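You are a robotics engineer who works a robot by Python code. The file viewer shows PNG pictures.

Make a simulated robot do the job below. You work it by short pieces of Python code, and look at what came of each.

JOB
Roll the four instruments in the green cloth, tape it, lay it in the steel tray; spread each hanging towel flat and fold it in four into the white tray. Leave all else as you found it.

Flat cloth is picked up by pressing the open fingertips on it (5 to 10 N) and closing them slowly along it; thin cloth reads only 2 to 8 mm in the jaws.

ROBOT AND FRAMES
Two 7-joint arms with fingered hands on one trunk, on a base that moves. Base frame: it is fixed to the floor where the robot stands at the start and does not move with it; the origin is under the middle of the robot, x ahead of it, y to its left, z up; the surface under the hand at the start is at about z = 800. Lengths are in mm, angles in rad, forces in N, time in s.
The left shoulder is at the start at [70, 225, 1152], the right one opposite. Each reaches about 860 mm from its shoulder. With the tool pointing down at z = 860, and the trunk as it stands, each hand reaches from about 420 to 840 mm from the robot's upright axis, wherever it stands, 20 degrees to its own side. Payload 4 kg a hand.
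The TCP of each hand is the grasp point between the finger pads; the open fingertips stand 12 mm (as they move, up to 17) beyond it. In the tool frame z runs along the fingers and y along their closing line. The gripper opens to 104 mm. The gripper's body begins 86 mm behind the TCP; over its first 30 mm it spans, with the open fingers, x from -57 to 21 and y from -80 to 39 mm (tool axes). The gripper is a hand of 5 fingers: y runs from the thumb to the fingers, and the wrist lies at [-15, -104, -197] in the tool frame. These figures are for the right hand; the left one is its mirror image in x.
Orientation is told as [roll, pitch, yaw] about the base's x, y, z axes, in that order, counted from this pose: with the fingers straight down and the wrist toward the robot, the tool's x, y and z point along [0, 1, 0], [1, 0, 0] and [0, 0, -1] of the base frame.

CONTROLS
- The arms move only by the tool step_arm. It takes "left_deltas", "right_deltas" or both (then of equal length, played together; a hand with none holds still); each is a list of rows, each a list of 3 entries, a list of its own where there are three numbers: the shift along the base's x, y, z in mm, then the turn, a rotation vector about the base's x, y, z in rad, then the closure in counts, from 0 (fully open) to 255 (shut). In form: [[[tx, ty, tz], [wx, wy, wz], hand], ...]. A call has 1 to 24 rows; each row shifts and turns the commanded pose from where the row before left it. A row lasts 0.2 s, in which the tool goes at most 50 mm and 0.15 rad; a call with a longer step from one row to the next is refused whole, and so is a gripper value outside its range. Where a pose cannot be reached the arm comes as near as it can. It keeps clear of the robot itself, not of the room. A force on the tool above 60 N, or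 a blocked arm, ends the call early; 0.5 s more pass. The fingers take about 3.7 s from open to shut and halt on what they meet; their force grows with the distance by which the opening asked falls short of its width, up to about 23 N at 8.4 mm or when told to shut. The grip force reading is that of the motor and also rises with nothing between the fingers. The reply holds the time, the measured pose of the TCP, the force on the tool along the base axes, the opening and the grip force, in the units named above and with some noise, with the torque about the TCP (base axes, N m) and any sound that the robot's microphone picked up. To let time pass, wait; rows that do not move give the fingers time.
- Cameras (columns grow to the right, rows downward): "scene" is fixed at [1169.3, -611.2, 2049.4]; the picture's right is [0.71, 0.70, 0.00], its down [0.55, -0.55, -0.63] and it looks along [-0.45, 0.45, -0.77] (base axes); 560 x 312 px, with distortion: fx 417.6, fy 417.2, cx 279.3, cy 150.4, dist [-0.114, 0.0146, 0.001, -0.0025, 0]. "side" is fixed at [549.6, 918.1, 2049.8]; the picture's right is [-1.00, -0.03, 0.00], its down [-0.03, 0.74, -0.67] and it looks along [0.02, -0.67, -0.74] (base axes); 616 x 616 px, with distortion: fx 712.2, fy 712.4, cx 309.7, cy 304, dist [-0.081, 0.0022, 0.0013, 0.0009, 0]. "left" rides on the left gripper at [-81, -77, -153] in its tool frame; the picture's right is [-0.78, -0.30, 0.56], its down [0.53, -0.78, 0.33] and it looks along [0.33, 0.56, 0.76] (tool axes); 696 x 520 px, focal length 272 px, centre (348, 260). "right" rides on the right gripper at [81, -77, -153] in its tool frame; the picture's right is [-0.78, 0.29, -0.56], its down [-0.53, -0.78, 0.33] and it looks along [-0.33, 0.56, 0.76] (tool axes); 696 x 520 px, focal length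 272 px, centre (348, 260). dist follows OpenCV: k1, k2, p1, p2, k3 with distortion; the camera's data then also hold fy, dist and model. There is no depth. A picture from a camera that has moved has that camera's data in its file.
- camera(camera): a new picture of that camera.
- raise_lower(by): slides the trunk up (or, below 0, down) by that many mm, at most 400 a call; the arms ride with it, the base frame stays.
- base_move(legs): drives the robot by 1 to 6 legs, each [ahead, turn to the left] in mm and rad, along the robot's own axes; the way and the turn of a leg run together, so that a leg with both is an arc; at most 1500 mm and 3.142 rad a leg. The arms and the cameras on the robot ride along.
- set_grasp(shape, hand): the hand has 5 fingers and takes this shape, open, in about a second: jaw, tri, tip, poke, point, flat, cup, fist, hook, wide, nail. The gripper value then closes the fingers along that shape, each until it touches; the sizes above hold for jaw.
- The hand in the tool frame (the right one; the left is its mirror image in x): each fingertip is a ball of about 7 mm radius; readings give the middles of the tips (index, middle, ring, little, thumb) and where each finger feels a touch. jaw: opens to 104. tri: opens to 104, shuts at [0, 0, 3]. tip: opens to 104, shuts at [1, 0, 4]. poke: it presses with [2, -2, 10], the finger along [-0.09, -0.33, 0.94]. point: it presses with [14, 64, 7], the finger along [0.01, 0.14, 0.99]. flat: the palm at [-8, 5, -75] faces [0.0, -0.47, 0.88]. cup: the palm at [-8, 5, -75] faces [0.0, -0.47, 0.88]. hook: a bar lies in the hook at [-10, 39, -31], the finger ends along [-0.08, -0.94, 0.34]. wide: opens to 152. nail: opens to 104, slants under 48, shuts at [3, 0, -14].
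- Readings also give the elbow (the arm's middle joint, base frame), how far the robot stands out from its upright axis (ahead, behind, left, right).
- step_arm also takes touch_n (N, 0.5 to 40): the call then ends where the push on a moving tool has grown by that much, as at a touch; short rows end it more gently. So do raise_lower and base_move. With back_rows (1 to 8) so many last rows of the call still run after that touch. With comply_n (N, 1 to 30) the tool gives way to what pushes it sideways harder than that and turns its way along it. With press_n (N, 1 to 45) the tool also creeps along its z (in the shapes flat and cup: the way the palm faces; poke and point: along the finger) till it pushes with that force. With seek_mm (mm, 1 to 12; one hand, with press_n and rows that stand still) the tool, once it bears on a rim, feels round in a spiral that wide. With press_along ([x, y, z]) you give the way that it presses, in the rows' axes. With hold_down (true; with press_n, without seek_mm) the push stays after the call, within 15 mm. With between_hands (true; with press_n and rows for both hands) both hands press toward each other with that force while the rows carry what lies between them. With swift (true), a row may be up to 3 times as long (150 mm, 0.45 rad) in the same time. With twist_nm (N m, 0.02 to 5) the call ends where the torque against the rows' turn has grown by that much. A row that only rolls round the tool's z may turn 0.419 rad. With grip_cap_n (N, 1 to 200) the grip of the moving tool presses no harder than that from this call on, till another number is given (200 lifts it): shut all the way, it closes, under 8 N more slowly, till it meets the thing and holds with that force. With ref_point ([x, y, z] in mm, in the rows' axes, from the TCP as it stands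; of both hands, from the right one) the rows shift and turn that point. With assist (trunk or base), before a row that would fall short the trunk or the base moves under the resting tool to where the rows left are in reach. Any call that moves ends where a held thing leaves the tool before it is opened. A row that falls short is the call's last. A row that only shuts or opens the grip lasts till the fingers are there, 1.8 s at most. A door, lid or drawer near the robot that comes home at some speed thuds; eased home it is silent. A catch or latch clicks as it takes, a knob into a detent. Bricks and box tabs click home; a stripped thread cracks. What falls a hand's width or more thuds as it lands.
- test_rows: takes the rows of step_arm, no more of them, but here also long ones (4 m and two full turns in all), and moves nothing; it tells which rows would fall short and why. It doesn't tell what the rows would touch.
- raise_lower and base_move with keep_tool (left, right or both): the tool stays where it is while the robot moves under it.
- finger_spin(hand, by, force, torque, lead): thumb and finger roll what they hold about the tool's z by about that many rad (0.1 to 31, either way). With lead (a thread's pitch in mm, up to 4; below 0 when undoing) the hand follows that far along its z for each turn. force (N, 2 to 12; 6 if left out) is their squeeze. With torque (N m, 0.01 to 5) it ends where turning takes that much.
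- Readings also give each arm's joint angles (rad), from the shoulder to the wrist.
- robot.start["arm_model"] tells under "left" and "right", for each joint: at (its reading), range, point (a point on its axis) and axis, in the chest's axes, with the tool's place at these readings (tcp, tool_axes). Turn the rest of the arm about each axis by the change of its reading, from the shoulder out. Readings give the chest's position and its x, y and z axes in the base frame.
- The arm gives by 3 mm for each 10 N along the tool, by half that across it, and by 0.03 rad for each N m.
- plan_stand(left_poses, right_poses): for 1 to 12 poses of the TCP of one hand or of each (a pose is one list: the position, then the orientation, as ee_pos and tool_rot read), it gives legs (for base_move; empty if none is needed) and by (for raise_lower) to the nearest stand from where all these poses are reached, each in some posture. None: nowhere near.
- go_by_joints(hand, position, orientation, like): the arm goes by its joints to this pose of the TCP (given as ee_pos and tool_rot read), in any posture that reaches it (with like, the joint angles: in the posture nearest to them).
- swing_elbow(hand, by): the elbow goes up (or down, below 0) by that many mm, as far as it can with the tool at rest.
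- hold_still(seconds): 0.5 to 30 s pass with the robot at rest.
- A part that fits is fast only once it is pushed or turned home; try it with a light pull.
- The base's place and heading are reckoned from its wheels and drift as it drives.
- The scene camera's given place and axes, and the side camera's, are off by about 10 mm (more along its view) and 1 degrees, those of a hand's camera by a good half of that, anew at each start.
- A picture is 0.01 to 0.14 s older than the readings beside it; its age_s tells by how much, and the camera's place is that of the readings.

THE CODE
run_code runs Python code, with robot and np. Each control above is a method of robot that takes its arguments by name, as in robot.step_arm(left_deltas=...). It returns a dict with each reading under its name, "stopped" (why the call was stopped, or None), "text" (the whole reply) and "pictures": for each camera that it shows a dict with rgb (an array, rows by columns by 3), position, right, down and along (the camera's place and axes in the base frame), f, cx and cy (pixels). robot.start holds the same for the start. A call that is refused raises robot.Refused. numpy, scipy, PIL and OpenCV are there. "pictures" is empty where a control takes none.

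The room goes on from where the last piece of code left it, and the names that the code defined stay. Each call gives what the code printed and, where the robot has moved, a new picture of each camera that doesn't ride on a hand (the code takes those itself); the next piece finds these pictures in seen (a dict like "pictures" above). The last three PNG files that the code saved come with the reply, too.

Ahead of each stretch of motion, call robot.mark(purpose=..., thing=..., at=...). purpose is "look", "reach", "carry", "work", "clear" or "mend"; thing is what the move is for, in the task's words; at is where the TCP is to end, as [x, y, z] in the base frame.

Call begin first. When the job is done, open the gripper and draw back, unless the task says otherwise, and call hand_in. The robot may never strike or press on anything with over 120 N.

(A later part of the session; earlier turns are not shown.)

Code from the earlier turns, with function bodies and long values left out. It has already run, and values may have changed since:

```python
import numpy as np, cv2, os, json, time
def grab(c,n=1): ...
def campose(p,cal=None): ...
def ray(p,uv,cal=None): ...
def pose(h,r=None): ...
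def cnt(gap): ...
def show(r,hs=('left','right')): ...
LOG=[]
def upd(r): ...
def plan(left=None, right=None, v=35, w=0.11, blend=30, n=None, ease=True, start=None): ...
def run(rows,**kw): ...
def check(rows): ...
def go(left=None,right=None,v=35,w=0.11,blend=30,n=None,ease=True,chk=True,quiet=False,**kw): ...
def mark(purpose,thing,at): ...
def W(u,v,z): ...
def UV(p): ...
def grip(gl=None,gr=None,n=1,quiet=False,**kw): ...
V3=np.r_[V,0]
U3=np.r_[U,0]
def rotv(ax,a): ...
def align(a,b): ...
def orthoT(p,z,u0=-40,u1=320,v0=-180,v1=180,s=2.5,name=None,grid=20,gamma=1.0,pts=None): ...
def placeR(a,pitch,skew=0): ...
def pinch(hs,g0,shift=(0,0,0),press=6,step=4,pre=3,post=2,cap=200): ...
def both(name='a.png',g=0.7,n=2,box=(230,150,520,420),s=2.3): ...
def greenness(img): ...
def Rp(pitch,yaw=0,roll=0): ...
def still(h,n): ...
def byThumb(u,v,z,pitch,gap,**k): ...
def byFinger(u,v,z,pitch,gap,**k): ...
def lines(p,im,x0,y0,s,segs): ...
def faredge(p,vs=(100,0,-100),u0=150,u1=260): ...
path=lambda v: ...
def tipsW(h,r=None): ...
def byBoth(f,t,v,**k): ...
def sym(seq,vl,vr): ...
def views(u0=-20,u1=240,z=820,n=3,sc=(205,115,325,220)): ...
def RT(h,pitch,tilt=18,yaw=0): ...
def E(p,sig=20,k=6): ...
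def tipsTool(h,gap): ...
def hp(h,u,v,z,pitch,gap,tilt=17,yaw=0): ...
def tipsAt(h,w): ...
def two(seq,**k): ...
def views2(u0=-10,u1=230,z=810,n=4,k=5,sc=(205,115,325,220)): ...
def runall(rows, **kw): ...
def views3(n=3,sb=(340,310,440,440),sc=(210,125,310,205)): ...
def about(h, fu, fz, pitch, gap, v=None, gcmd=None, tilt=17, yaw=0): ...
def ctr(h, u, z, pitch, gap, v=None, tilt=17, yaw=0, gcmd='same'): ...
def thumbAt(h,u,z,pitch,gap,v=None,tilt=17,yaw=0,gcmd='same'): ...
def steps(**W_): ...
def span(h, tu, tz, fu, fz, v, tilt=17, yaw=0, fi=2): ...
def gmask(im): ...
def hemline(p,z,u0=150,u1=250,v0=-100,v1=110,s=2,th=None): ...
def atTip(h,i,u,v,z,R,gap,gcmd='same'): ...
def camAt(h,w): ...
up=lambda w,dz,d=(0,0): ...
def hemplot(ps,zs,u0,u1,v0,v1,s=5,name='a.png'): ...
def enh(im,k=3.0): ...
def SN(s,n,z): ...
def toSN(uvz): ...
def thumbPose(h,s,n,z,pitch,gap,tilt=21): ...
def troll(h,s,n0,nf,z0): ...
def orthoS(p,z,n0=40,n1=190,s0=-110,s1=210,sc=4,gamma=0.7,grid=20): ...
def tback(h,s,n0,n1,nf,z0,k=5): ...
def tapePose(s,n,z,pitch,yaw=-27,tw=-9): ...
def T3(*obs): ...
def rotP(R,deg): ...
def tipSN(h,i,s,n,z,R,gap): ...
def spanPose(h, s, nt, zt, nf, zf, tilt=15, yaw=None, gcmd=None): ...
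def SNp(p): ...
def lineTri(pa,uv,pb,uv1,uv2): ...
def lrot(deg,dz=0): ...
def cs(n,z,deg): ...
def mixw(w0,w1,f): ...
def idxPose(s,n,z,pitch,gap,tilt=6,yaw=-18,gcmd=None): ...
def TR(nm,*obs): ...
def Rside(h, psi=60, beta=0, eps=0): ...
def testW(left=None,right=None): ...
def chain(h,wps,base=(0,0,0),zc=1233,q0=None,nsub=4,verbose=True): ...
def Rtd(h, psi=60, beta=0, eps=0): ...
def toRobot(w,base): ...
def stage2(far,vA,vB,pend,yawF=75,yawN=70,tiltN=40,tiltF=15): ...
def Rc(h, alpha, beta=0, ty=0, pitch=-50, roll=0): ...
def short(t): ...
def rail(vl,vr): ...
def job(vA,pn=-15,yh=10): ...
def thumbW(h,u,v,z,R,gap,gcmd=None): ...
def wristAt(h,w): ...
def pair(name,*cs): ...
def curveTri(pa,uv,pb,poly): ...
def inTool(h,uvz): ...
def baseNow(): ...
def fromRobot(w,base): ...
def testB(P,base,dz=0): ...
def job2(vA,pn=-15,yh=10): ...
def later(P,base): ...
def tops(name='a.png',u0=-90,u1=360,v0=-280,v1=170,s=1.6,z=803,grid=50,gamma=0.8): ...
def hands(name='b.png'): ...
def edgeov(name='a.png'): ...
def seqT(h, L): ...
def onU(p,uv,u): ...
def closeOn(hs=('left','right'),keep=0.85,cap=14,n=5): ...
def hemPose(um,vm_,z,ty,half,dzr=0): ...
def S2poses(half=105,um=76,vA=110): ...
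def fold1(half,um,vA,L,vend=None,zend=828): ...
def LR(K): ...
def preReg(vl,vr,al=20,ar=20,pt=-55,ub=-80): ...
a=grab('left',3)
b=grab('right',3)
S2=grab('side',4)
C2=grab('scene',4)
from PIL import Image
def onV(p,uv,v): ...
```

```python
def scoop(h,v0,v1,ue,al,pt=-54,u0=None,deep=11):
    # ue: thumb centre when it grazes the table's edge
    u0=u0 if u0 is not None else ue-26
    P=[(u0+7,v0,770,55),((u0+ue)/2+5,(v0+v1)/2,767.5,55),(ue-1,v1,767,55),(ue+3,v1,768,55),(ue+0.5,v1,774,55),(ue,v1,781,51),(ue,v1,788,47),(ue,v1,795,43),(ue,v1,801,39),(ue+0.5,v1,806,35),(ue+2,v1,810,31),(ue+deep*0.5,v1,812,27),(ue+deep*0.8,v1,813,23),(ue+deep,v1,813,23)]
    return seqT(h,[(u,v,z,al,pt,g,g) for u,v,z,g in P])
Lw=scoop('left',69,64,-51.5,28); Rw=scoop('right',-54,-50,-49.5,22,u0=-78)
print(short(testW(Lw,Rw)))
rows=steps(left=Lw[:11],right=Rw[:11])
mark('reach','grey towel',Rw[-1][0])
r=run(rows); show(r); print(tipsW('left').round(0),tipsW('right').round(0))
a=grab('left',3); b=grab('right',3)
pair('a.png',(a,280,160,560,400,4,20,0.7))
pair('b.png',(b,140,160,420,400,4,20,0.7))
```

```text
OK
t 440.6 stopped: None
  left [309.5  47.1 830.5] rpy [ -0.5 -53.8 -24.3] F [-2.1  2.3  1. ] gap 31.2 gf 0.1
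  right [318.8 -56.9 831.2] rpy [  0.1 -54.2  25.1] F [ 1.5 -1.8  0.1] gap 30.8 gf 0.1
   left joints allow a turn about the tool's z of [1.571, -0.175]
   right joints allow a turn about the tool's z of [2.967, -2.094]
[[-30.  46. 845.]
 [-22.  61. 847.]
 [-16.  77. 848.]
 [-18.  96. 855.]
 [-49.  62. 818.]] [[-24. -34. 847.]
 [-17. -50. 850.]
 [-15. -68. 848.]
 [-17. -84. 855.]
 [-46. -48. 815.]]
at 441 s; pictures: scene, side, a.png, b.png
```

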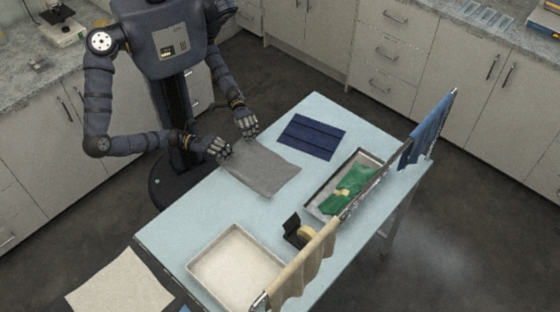

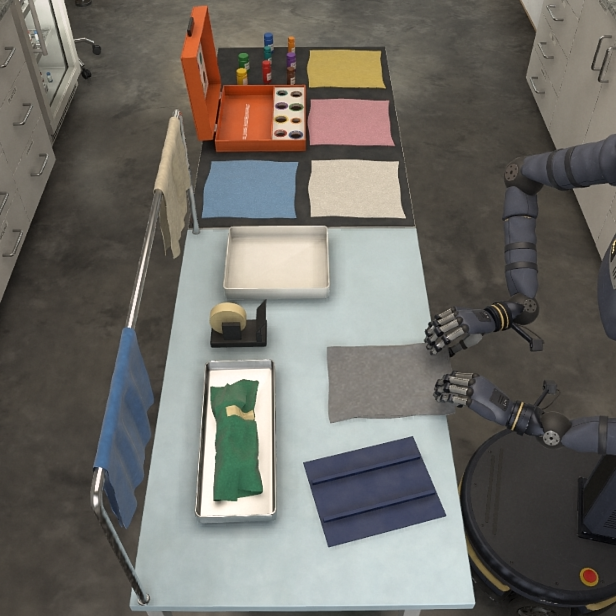

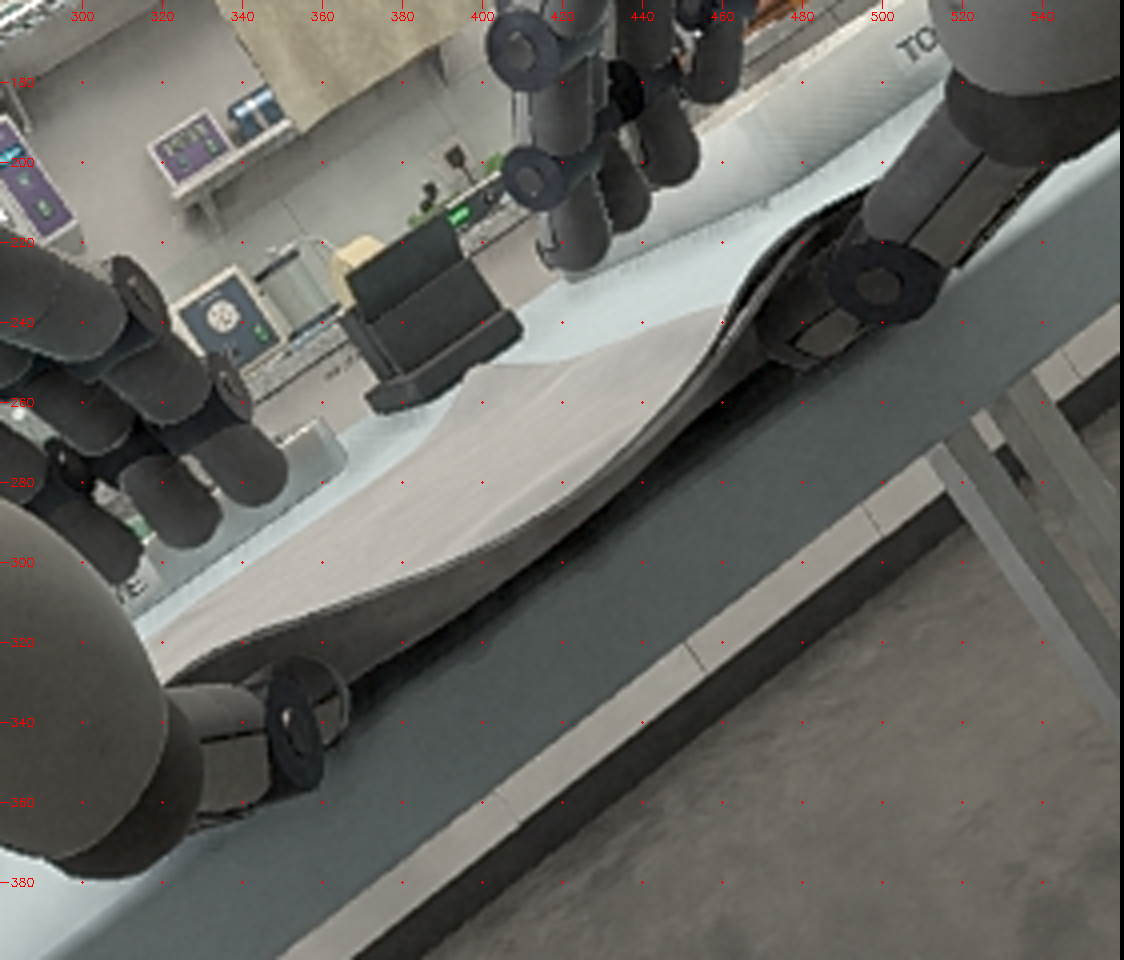

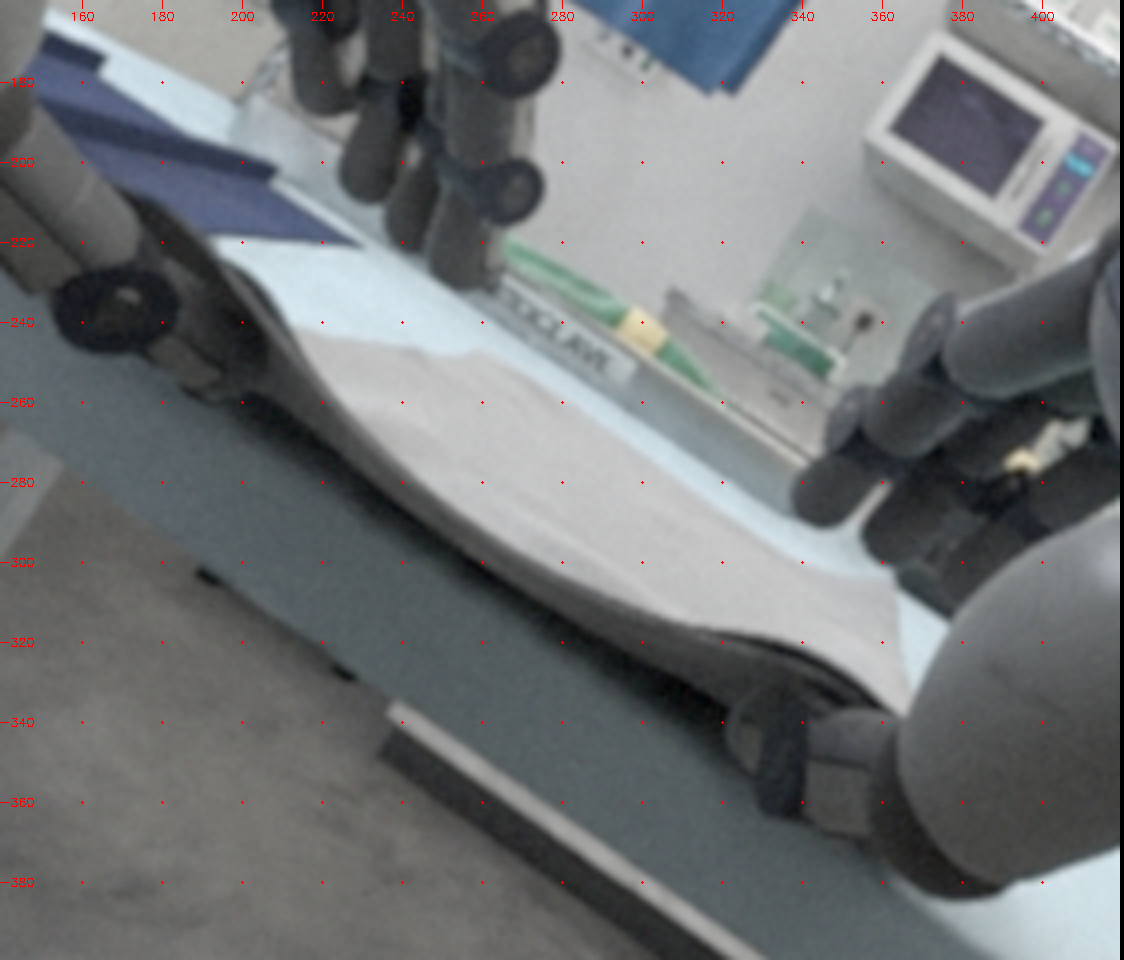

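```python
Lw2=seqT('left',[(-46,64,810,28,-54,27,27),(-42,64,809,28,-54,23,23),(-40.5,64,809,28,-54,23,23)])
Rw2=seqT('right',[(-44,-50,810.5,22,-54,27,27),(-40,-50,810.5,22,-54,23,23),(-38.5,-50,810.5,22,-54,23,23)])
r=run(steps(left=Lw2,right=Rw2)); show(r); print(tipsW('left').round(0),tipsW('right').round(0))
a=grab('left',3); b=grab('right',3)
pair('a.png',(a,280,160,560,400,4,20,0.7))
pair('b.png',(b,140,160,420,400,4,20,0.7))
```

```text
t 442.0 stopped: None
  left [318.   48.7 827.2] rpy [  0.3 -54.  -24.9] F [-4.   1.7  0.3] gap 21.6 gf 0.0
  right [325.3 -57.3 827.8] rpy [ -0.2 -53.8  25.4] F [ 2.4 -1.5  0.5] gap 23.6 gf 0.0
   left joints allow a turn about the tool's z of [1.396, -0.175]
   right joints allow a turn about the tool's z of [2.967, -2.094]
[[-23.  48. 840.]
 [-14.  63. 840.]
 [-11.  79. 842.]
 [-11.  97. 849.]
 [-39.  63. 812.]] [[-21. -35. 840.]
 [-13. -51. 840.]
 [ -9. -69. 843.]
 [-12. -85. 851.]
 [-38. -49. 812.]]
at 442 s; pictures: scene, side, a.png, b.png
```

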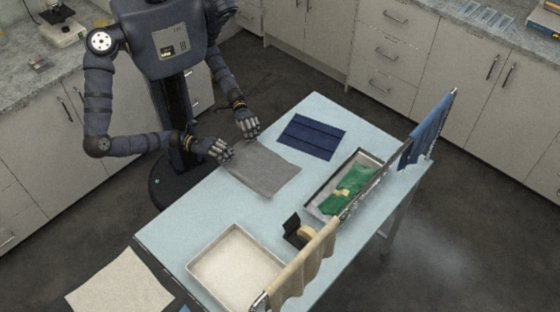

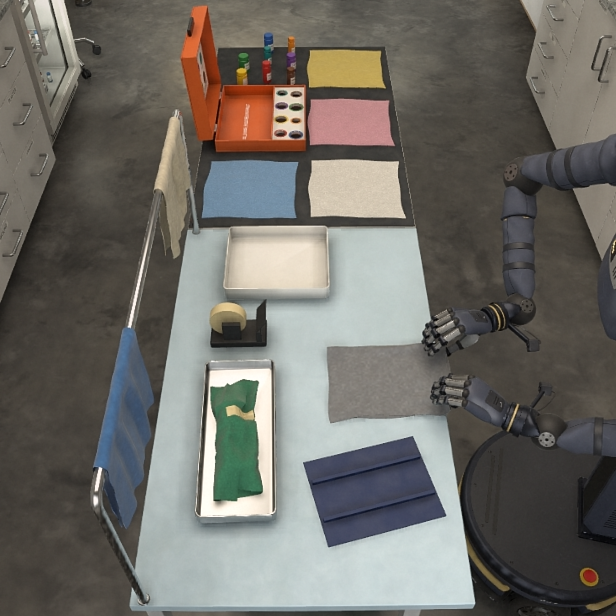

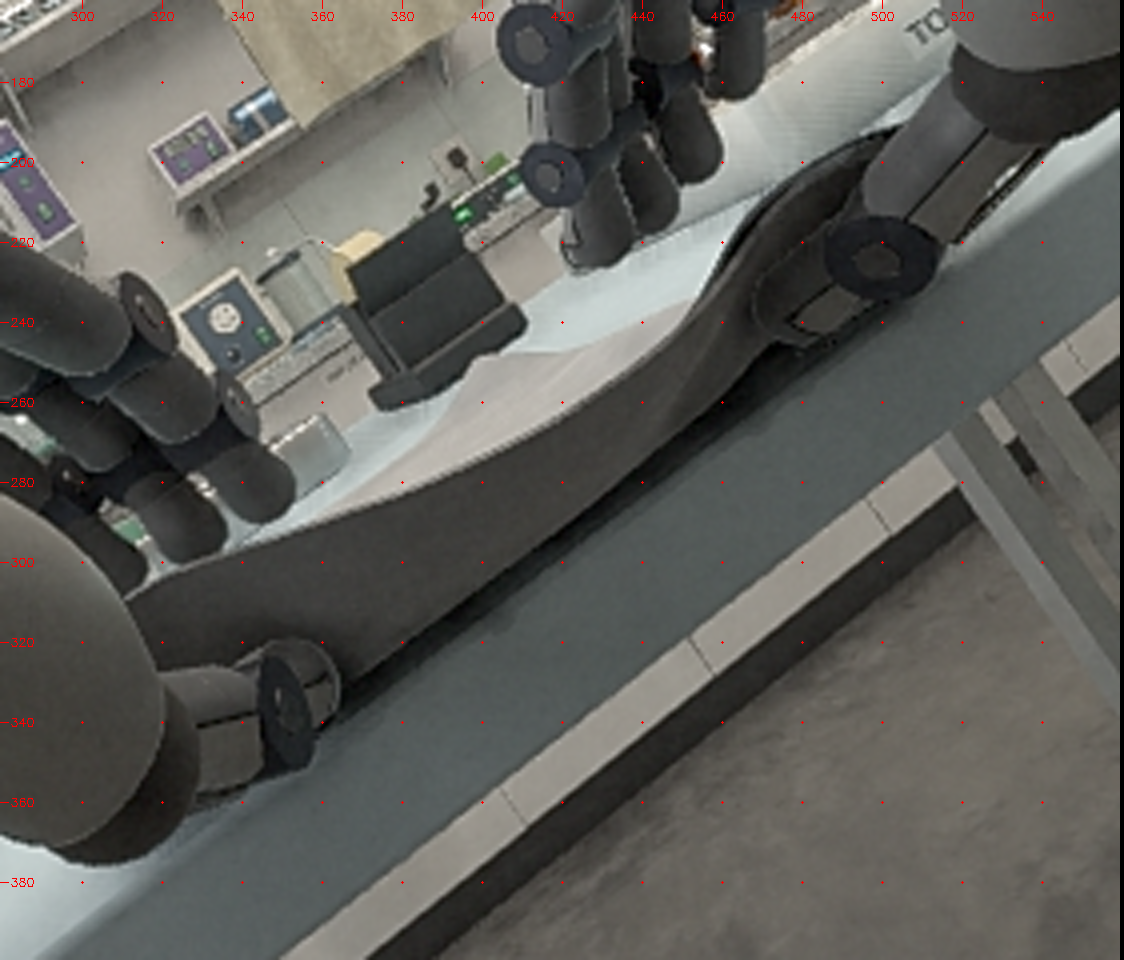

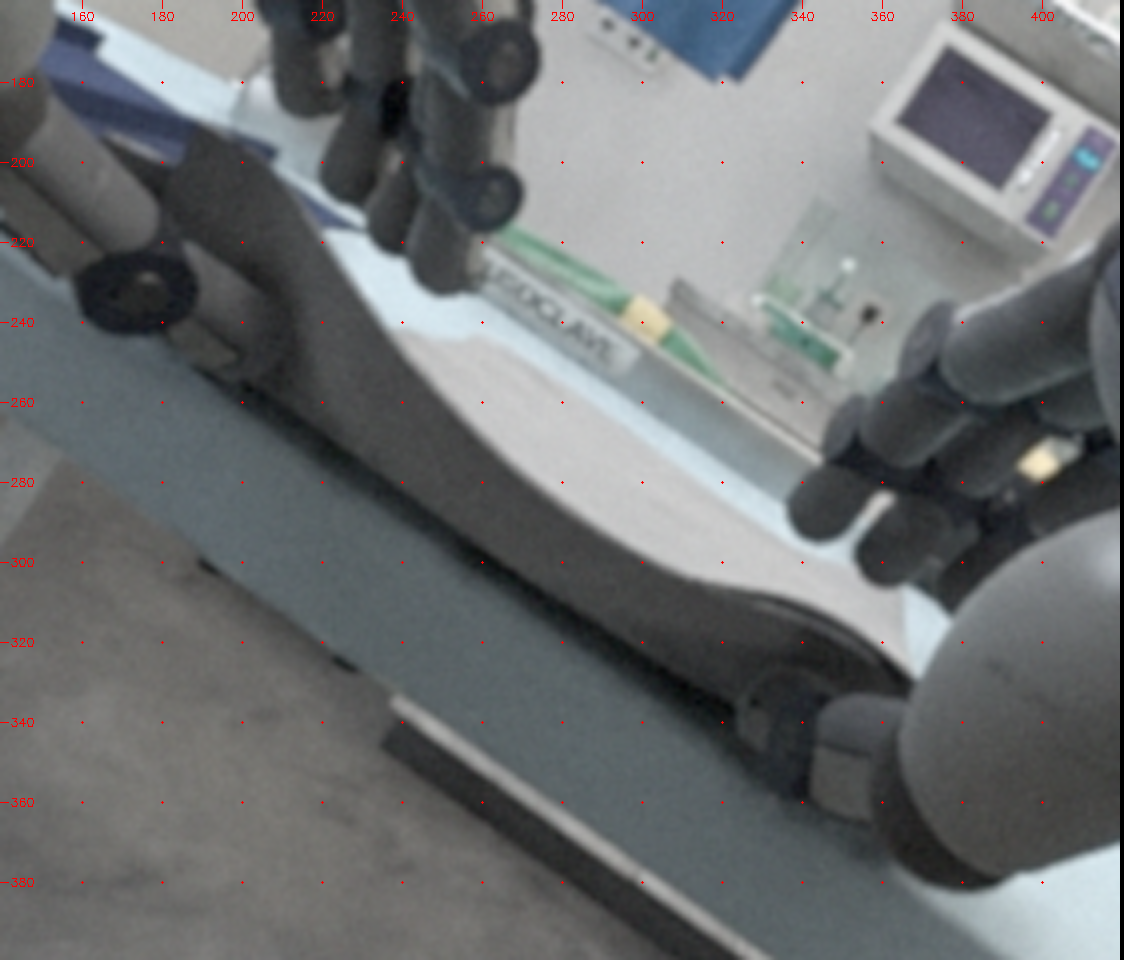

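```python
r=closeOn(keep=0.9); print(tipsW('left').round(0),tipsW('right').round(0))
a=grab('left',3); b=grab('right',3)
pair('a.png',(a,280,160,560,400,4,20,0.7))
pair('b.png',(b,140,160,420,400,4,20,0.7))
```

```text
t 443.6 stopped: None
  left [311.7  52.1 817.9] rpy [  0.3 -54.1 -24.9] F [-1.8  1.1  0.8] gap 0.0 gf 13.7
  right [318.8 -60.1 818.7] rpy [ -0.1 -53.8  25.3] F [ 3.7 -2.5  3. ] gap 0.0 gf 13.8
   left_touch [None, None, None, None, [-3.3, -12.2, 13.5]]
   right_touch [None, None, None, None, [3.4, -13.2, 12.8]]
   left joints allow a turn about the tool's z of [1.222, -0.175]
   right joints allow a turn about the tool's z of [2.967, -2.094]
[[-35.  54. 819.]
 [-28.  71. 817.]
 [-26.  87. 818.]
 [-26. 105. 826.]
 [-40.  65. 809.]] [[-34. -39. 820.]
 [-27. -57. 818.]
 [-27. -75. 818.]
 [-31. -92. 828.]
 [-40. -50. 808.]]
at 444 s; pictures: scene, side, a.png, b.png
```

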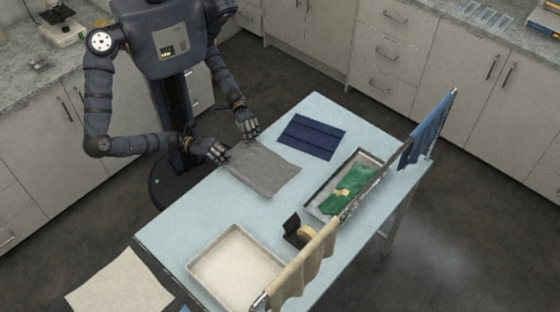

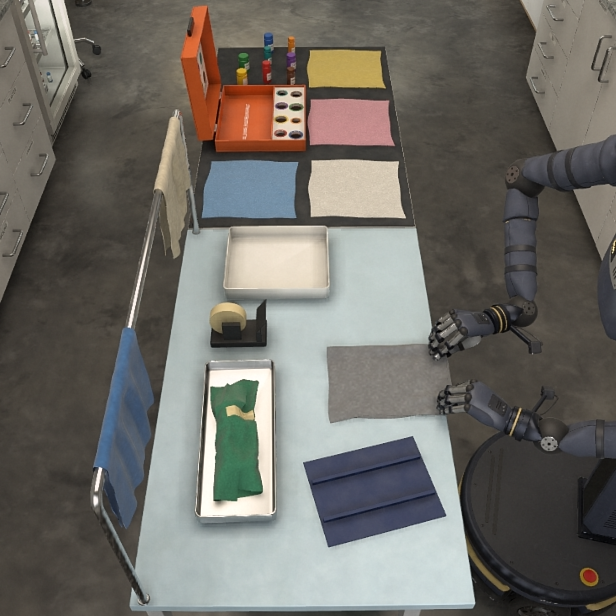

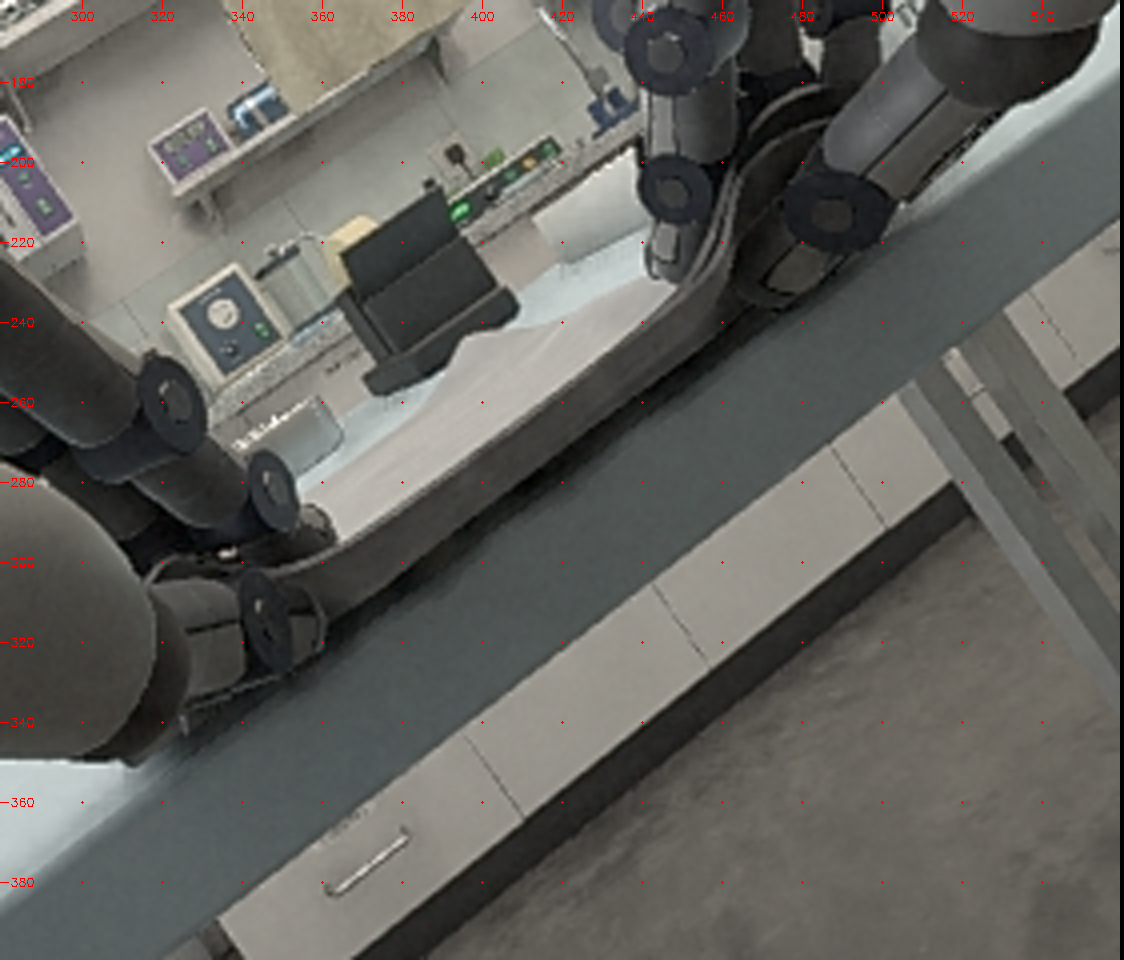

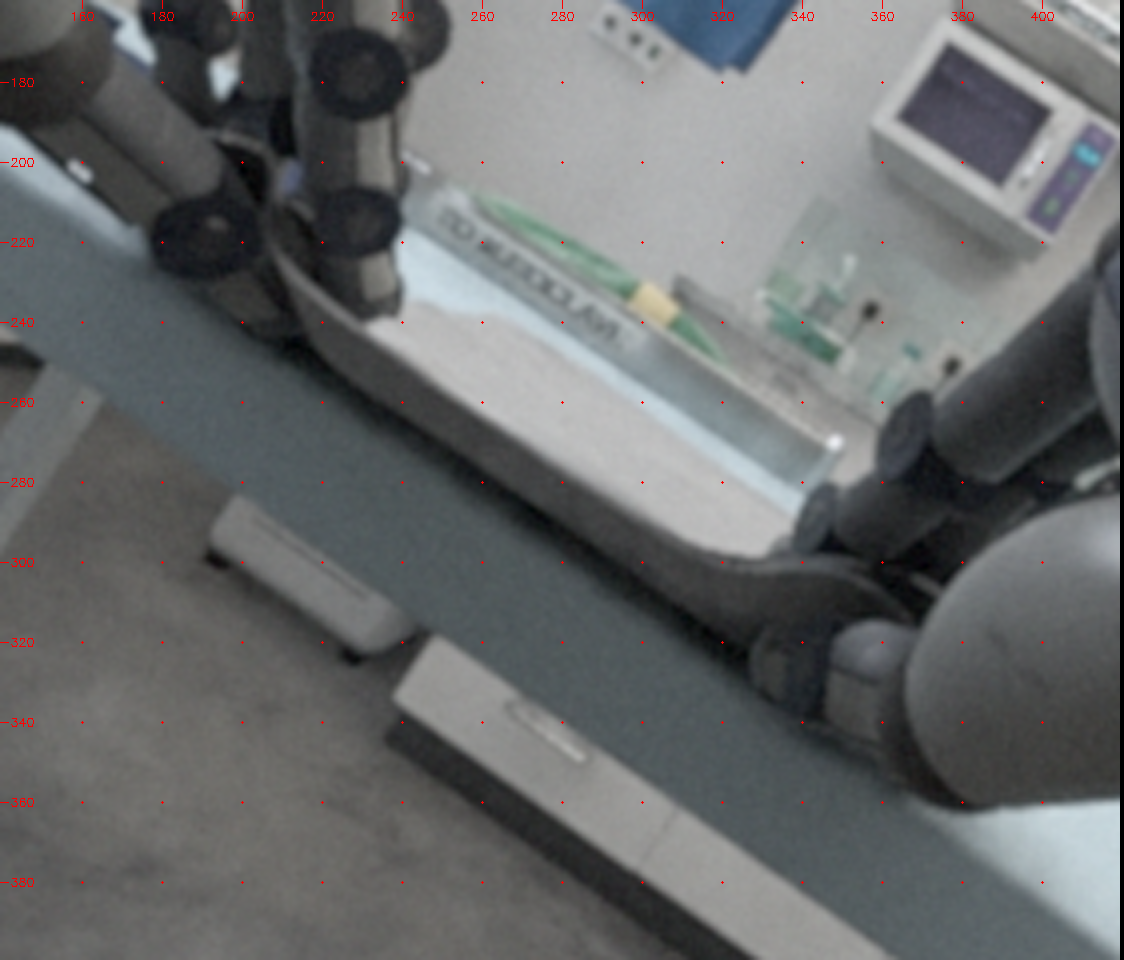

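```python
def angs(h,R):
    return None
for i,l in enumerate(LOG):
    if l['time_s']>372:
        c=l['chest position']; ax=l['chest axes'][0]
        print(i,l['time_s'],'B',np.round(c,0),round(np.degrees(np.arctan2(ax[1],ax[0])),1),'L',UV(np.array(l['left_ee_pos'])).round(0),np.degrees(l['left_tool_rot']).round(0),l['left_finger_gap'],'R',UV(np.array(l['right_ee_pos'])).round(0),np.degrees(l['right_tool_rot']).round(0),l['right_finger_gap'])
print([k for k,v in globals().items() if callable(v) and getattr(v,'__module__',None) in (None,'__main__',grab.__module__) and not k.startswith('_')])
```

```text
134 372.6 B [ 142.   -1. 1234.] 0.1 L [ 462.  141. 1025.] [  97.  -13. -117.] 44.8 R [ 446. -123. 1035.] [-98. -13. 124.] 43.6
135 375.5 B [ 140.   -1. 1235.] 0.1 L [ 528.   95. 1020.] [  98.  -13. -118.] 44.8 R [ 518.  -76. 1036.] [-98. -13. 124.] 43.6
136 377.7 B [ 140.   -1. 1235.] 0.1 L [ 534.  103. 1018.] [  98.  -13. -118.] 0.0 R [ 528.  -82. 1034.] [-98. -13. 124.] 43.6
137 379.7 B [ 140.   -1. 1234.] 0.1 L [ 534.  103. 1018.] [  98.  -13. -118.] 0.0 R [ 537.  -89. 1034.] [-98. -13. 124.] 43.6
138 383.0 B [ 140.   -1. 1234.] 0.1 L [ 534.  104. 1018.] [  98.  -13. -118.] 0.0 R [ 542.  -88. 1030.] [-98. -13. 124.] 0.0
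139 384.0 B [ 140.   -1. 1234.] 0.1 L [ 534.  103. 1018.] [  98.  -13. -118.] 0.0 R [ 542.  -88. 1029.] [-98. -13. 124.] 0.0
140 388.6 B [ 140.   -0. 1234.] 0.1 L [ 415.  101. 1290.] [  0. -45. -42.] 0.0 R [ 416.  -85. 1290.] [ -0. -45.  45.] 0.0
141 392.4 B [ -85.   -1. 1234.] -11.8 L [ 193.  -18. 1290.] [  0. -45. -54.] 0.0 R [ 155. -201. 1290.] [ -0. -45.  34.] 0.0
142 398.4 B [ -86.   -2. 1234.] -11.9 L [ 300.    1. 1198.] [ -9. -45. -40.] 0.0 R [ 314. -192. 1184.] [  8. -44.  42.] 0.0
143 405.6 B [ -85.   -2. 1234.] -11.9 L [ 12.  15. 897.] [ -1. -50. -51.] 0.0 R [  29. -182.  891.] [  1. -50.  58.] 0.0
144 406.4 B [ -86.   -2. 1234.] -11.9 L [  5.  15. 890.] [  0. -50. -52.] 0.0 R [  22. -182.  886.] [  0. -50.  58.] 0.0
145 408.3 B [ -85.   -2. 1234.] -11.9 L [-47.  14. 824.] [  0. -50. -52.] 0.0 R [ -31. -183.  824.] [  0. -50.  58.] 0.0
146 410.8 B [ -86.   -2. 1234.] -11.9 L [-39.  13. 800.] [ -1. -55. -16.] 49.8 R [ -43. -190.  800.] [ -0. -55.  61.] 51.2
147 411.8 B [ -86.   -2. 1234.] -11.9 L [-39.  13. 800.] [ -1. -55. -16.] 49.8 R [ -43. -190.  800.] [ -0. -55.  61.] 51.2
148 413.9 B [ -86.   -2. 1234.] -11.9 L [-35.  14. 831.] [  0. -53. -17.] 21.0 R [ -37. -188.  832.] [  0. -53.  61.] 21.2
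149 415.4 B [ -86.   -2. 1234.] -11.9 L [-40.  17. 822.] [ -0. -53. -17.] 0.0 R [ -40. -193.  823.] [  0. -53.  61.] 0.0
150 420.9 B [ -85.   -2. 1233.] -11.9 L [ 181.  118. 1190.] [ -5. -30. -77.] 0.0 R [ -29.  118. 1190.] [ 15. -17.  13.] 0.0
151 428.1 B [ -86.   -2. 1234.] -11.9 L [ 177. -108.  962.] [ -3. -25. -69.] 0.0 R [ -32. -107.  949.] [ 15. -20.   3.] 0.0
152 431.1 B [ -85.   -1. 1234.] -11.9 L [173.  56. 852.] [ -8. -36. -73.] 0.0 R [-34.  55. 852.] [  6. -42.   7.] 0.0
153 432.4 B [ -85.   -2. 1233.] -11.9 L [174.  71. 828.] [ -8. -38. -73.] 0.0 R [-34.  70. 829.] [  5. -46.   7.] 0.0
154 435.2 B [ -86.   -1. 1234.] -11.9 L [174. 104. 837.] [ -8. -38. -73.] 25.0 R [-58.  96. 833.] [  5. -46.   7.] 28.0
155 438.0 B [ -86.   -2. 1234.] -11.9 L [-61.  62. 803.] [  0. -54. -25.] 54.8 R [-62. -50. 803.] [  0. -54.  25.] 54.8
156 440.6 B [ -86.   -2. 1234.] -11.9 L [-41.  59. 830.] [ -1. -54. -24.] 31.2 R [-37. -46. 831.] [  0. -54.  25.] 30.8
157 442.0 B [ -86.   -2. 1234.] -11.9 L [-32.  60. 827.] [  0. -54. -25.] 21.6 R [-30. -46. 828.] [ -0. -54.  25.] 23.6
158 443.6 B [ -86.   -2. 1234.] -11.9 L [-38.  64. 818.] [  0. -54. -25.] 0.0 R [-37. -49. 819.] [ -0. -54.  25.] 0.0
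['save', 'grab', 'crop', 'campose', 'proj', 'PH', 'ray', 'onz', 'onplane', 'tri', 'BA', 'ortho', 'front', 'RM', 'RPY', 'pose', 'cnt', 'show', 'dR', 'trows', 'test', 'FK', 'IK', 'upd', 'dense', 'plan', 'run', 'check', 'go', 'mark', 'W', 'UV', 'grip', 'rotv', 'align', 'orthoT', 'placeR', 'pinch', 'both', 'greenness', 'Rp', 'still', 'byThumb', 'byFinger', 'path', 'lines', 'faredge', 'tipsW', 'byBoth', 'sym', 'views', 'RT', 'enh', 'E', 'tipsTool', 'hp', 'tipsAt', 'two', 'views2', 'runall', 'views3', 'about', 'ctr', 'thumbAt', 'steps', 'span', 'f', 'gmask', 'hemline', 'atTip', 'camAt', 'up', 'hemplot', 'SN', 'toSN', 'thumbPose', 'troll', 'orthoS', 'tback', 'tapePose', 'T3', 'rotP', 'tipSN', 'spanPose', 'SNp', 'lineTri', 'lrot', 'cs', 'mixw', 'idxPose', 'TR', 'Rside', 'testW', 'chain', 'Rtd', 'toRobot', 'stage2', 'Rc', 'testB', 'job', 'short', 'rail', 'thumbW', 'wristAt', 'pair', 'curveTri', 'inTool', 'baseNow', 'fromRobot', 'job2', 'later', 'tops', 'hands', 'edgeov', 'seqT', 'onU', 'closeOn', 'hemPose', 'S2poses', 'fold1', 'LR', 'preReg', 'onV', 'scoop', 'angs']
at 444 s; pictures: none, as the robot has not moved
```

```python
VT=-342
def trayPose(u,z,pt=-40,vm=VT,half=56.5,al=(26,24),ty=0,dz=0,du=0):
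    pL,pR=hemPose(u,vm,z,ty,half,dz)
    return (pL,Rc('left',al[0],0,ty,pt)),(pR+du*U3,Rc('right',al[1],0,ty,pt))
def traySeq(K,**kw):
    P=[trayPose(*k,**kw) for k in K]; return {'left':[p[0] for p in P],'right':[p[1] for p in P]}
PT=traySeq([(250,1100,-40),(255,1040,-40),(320,985,-40),(390,920,-40),(340,895,-40),(277,826,-40),(235,870,-40)])
def railSeq(dv):
    L=[(W(462,141+dv,1025),Rtd('left',60,0,15)),(W(534,103+dv,1018),Rtd('left',60,0,15)),(W(455,102+dv,1070),Rtd('left',65,20,20)),(W(420,101+dv,1172),Rtd('left',62,55,35)),(W(415,101+dv,1290),Rc('left',45,0,0,-45))]
    R=[(W(446,-123+dv,1035),Rtd('right',60,0,15)),(W(542,-88+dv,1030),Rtd('right',60,0,15)),(W(455,-87+dv,1078),Rtd('right',80,10,20)),(W(420,-86+dv,1172),Rtd('right',80,50,40)),(W(415,-85+dv,1290),Rc('right',42,0,0,-45))]
    return {'left':L,'right':R}
PB=railSeq(-305)
def tb(P,base,dz=0):
    bn=baseNow()
    T={h:[fromRobot(toRobot((w[0]-np.array([0,0,dz]),)+tuple(w[1:]),base),bn) for w in P[h]] for h in P}
    return short(testW(**T))
for B in [(100,-63,-25),(130,-80,-27),(160,-110,-35),(100,-170,-15),(100,-170,-5),(150,-180,-10),(187,-193,-15),(180,-200,-5),(60,-250,0),(150,-240,-5)]:
    print(B,'leg %.0f'%np.hypot(B[0]-369,B[1]+470),'tray:',tb(PT,B),'   beige:',tb(PB,B))
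```

```text
(100, -63, -25) leg 488 tray: OK    beige: l:row 2  33.0 | r:row 1, 2, 3, 4, 5  113.0
(130, -80, -27) leg 457 tray: OK    beige: r:row 1, 2, 3, 4, 5  87.0
(160, -110, -35) leg 416 tray: OK    beige: r:row 1, 2, 3, 4, 5  79.0
(100, -170, -15) leg 403 tray: OK    beige: l:row 2  40.0 | r:row 1, 2, 3, 4, 5  41.0
(100, -170, -5) leg 403 tray: OK    beige: l:row 2  76.0 | r:row 2, 3, 4, 5  103.0
(150, -180, -10) leg 363 tray: OK    beige: l:row 2  12.0 | r:row 2  63.0
(187, -193, -15) leg 331 tray: l:row 1  121.0    beige: r:row 2  39.0
(180, -200, -5) leg 330 tray: r:row 1  37.0    beige: OK
(60, -250, 0) leg 379 tray: l:row 1, 2, 3, 4  82.0    beige: l:row 1, 2, 3  33.0 | r:row 2, 3  103.0
(150, -240, -5) leg 318 tray: OK    beige: l:row 2  20.0 | r:row 2  23.0
at 444 s; pictures: scene, side
```

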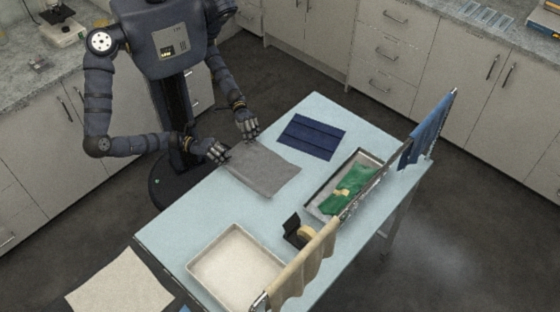

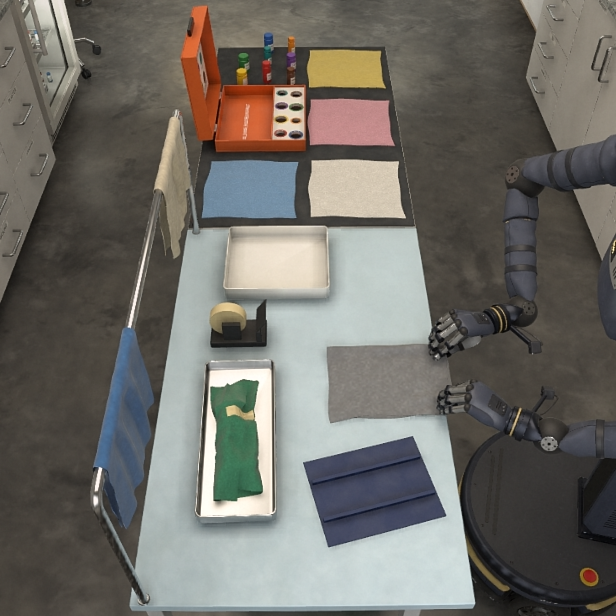

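```python
def drive(B,legs):
    x,y,th=B; th=np.radians(th)
    for s,t in legs:
        t=np.radians(t)
        c=s if abs(t)<1e-6 else s*np.sin(t/2)/(t/2)
        x+=c*np.cos(th+t/2); y+=c*np.sin(th+t/2); th+=t
    return (round(x,1),round(y,1),round(np.degrees(th),1))
B0=baseNow(); print(B0)
for legs in ([(60,-28),(170,0)],[(50,-28),(150,0)],[(50,-24),(170,0)],[(60,-33),(160,0)]):
    B=drive(B0,legs); print(legs,B,'tray:',tb(PT,B))
    for s in (100,125):
        B2=drive(B,[(s,-4-B[2])]); print('    ',s,B2,'leg %.0f'%np.hypot(B2[0]-369,B2[1]+470),tb(PB,B2))
```

```text
(-85.9, -1.7, np.float64(-11.858265221180893))
[(60, -28), (170, 0)] (np.float64(98.1), np.float64(-136.6), np.float64(-39.9)) tray: l:row 1, 2  99.0
     100 (np.float64(189.3), np.float64(-173.4), np.float64(-4.0)) leg 347 OK
     125 (np.float64(212.2), np.float64(-182.6), np.float64(-4.0)) leg 327 OK
[(50, -28), (150, 0)] (np.float64(73.8), np.float64(-119.4), np.float64(-39.9)) tray: r:row 4, 5  27.0
     100 (np.float64(165.0), np.float64(-156.2), np.float64(-4.0)) leg 374 l:row 2  26.0 | r:row 2, 5  26.0
     125 (np.float64(187.9), np.float64(-165.4), np.float64(-4.0)) leg 354 l:row 2  4.0
[(50, -24), (170, 0)] (np.float64(97.3), np.float64(-121.4), np.float64(-35.9)) tray: OK
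     100 (np.float64(190.1), np.float64(-155.1), np.float64(-4.0)) leg 362 l:row 2  5.0
     125 (np.float64(213.3), np.float64(-163.5), np.float64(-4.0)) leg 344 OK
[(60, -33), (160, 0)] (np.float64(79.6), np.float64(-142.7), np.float64(-44.9)) tray: l:row 1, 2  126.0 | r:row 4, 5  42.0
     100 (np.float64(168.7), np.float64(-183.2), np.float64(-4.0)) leg 350 l:row 2  16.0 | r:row 2  12.0
     125 (np.float64(191.0), np.float64(-193.3), np.float64(-4.0)) leg 329 OK
at 444 s; pictures: scene, side
```

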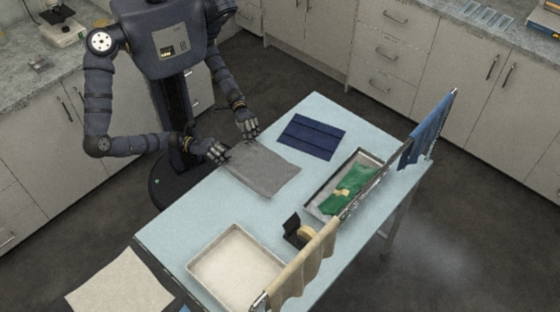

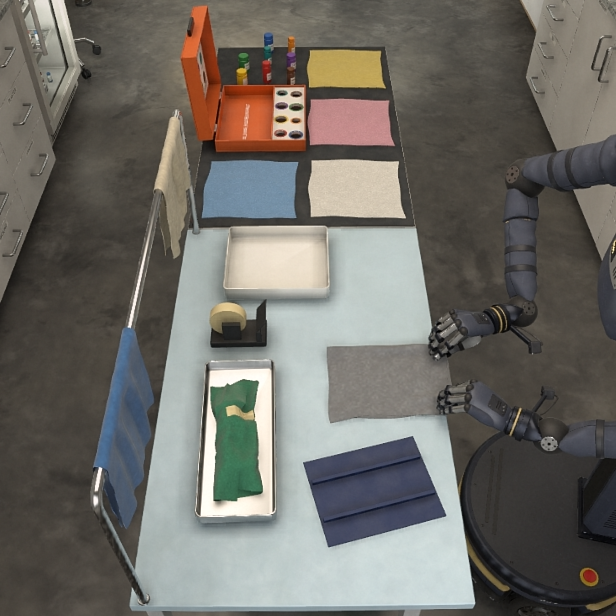

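```python
legsT=[(50,-22),(168,0)]
BT=drive(B0,legsT); print(BT)
hv=trayPose(255,1120,-40)
lift=[fromRobot(toRobot(w,BT),B0) for w in hv]
print([UV(w[0]).round(0) for w in lift])
pl,Rl=pose('left'); pr,Rr=pose('right')
print('sep',np.linalg.norm(pl-pr),np.linalg.norm(lift[0][0]-lift[1][0]))
def liftW(lift,K=((0.05,0.12,0.0),(0.33,0.55,0.35),(0.8,0.88,0.85))):
    out={}
    for h,w in zip(('left','right'),lift):
        p,R=pose(h); L=[]
        for fx,fz,fr in K:
            q=p+(w[0]-p)*np.array([0,0,fz])
            L.append([q,mixw((p,R),w,fr)[1],fx,fr])
        out[h]=L
    # keep the spacing: centre + rotated half vector
    c0=(pl+pr)/2; c1=(lift[0][0]+lift[1][0])/2; e0=(pl-pr)/2; e1=(lift[0][0]-lift[1][0])/2
    Wl=[];Wr=[]
    for i,(fx,fz,fr) in enumerate(K):
        c=c0+(c1-c0)*np.array([fx,fx,fz]); e=e0+(e1-e0)*fr; e*=np.linalg.norm(e0)/np.linalg.norm(e)
        Wl.append((c+e,out['left'][i][1])); Wr.append((c-e,out['right'][i][1]))
    return Wl+[lift[0]],Wr+[lift[1]]
Wl,Wr=liftW(lift)
for x,y in zip(Wl,Wr): print(UV(x[0]).round(0),UV(y[0]).round(0),'cams',np.linalg.norm(camAt('left',x)-camAt('right',y)).round(0))
TT={h:[fromRobot(toRobot(w,BT),B0) for w in PT[h][1:]] for h in PT}
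print(testW(Wl+TT['left'],Wr+TT['right']))
```

```text
(np.float64(99.4), np.float64(-114.6), np.float64(-33.9))
[array([ 111.,   44., 1120.]), array([ 154.,  -60., 1120.])]
sep 112.4272653763312 113.0
[-30.  63. 854.] [-29. -50. 855.] cams 108.0
[ 11.  58. 984.] [ 26. -53. 984.] cams 106.0
[  80.   48. 1084.] [ 117.  -58. 1084.] cams 101.0
[ 111.   44. 1120.] [ 154.  -60. 1120.] cams 99.0
left hand would fall short: row 3 (row 3: joint 4 at its end (1 is at the shoulder); short by 71.0 mm and 0.14 rad; another posture of the arm reaches the last pose; with assist the robot looks for a place from which the rows are in reach)
left fingertips at the last pose, as now bent (base frame): [[450.0, 23.0, 869.0], [450.0, 43.0, 868.0], [445.0, 59.0, 869.0], [438.0, 76.0, 880.0], [441.0, 33.0, 862.0]]
right fingertips at the last pose, as now bent (base frame): [[493.0, -62.0, 869.0], [504.0, -73.0, 868.0], [513.0, -89.0, 869.0], [520.0, -104.0, 881.0], [489.0, -73.0, 860.0]]
at 444 s; pictures: scene, side
```

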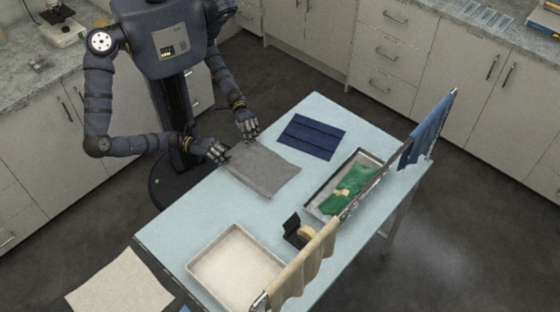

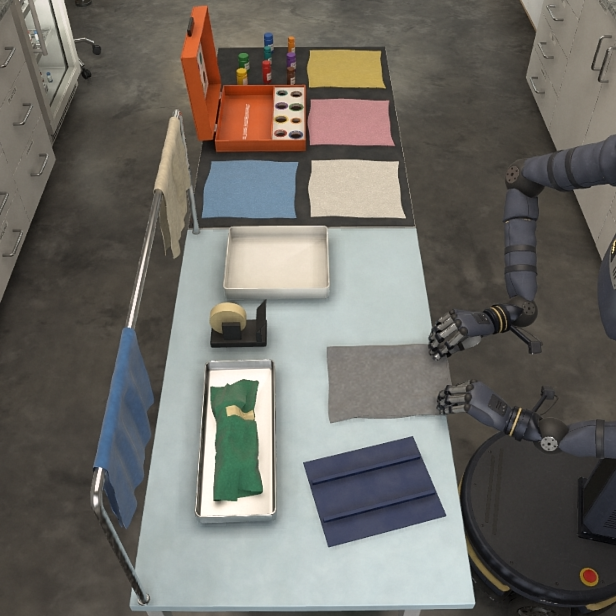

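```python
K2=((0.06,0.10,0.0),(0.45,0.45,0.25),(0.9,0.78,0.7))
for legsT in ([(50,-22),(168,0)],[(50,-20),(150,0)],[(50,-18),(150,0)],[(50,-20),(130,0)],[(50,-22),(145,0)]):
  for al in ((26,24),(34,20)):
    BT=drive(B0,legsT)
    hv=trayPose(255,1115,-40,al=al)
    PT=traySeq([(255,1040,-40),(320,985,-40),(390,920,-40),(340,895,-40),(277,826,-40),(235,870,-40)],al=al)
    lift=[fromRobot(toRobot(w,BT),B0) for w in hv]
    Wl,Wr=liftW(lift,K2)
    TT={h:[fromRobot(toRobot(w,BT),B0) for w in PT[h]] for h in PT}
    print(legsT,al,np.array(BT),UV(lift[0][0]).round(0),short(testW(Wl+TT['left'],Wr+TT['right'])))
```

```text
[(50, -22), (168, 0)] (26, 24) [  99.4 -114.6  -33.9] [ 111.   44. 1115.] OK
[(50, -22), (168, 0)] (34, 20) [  99.4 -114.6  -33.9] [ 111.   44. 1115.] l:row 4  39.0
[(50, -20), (150, 0)] (26, 24) [ 87.7 -99.4 -31.9] [ 127.   14. 1115.] OK
[(50, -20), (150, 0)] (34, 20) [ 87.7 -99.4 -31.9] [ 127.   14. 1115.] OK
[(50, -18), (150, 0)] (26, 24) [ 90.7 -94.1 -29.9] [ 125.  -12. 1115.] OK
[(50, -18), (150, 0)] (34, 20) [ 90.7 -94.1 -29.9] [ 125.  -12. 1115.] OK
[(50, -20), (130, 0)] (26, 24) [ 70.7 -88.8 -31.9] [ 146.    9. 1115.] r:row 7  3.0
[(50, -20), (130, 0)] (34, 20) [ 70.7 -88.8 -31.9] [ 146.    9. 1115.] l:row 4  52.0
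[(50, -22), (145, 0)] (26, 24) [  80.3 -101.8  -33.9] [ 134.   38. 1115.] OK
[(50, -22), (145, 0)] (34, 20) [  80.3 -101.8  -33.9] [ 134.   38. 1115.] l:row 4  53.0
at 444 s; pictures: scene, side
```

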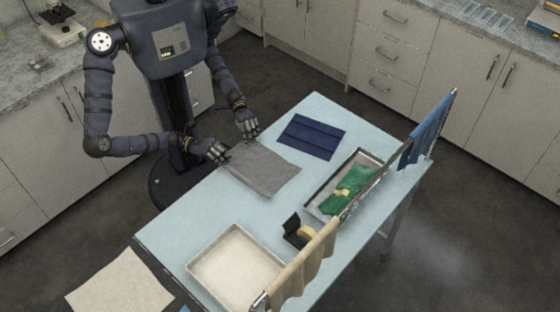

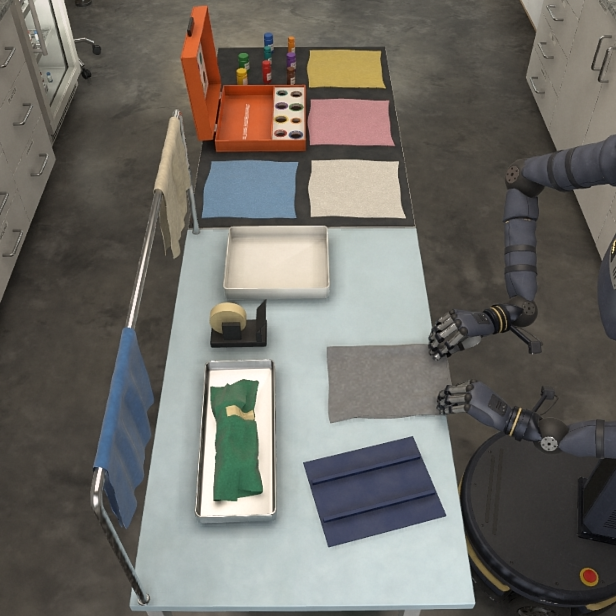

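```python
legsT=[(50,-20),(150,0)]; BT=drive(B0,legsT); al=(26,24)
hv=trayPose(262,1108,-40,al=al)
lift=[fromRobot(toRobot(w,BT),B0) for w in hv]
Wl,Wr=liftW(lift,K2)
rows,_=plan(Wl,Wr,v=26,blend=40); print(len(rows['left']),short(check(rows)))
if short(check(rows))=='OK':
    mark('carry','grey towel',lift[1][0])
    r=runall(rows); show(r); print(r['left_joint angles'],r['right_joint angles'])
    a=grab('left',2); b=grab('right',2); hands('b.png')
    S2=grab('side',2); C2=grab('scene',2)
    pair('a.png',(S2,260,220,520,460,3.5,20,0.8),(C2,170,50,350,250,4,20,0.8))
```

```text
16 OK
t 447.6 stopped: None
  left [ 486.7   13.9 1108.3] rpy [ -0.1 -39.7  -2.8] F [-2.  -2.3 -0.5] gap 0.0 gf 13.8
  right [ 530.6  -89.2 1108. ] rpy [  0.  -40.2  47.1] F [1.1 3.2 0.8] gap 0.0 gf 14.6
   left joints allow a turn about the tool's z of [0.175, -0.873]
   right joints allow a turn about the tool's z of [3.491, -6.283]
[0.499, 0.211, -0.562, 2.281, 2.73, 1.545, -2.531] [1.676, 0.593, -1.847, 1.641, -0.632, 0.002, 2.276]
at 450 s; pictures: scene, side, b.png, a.png
```

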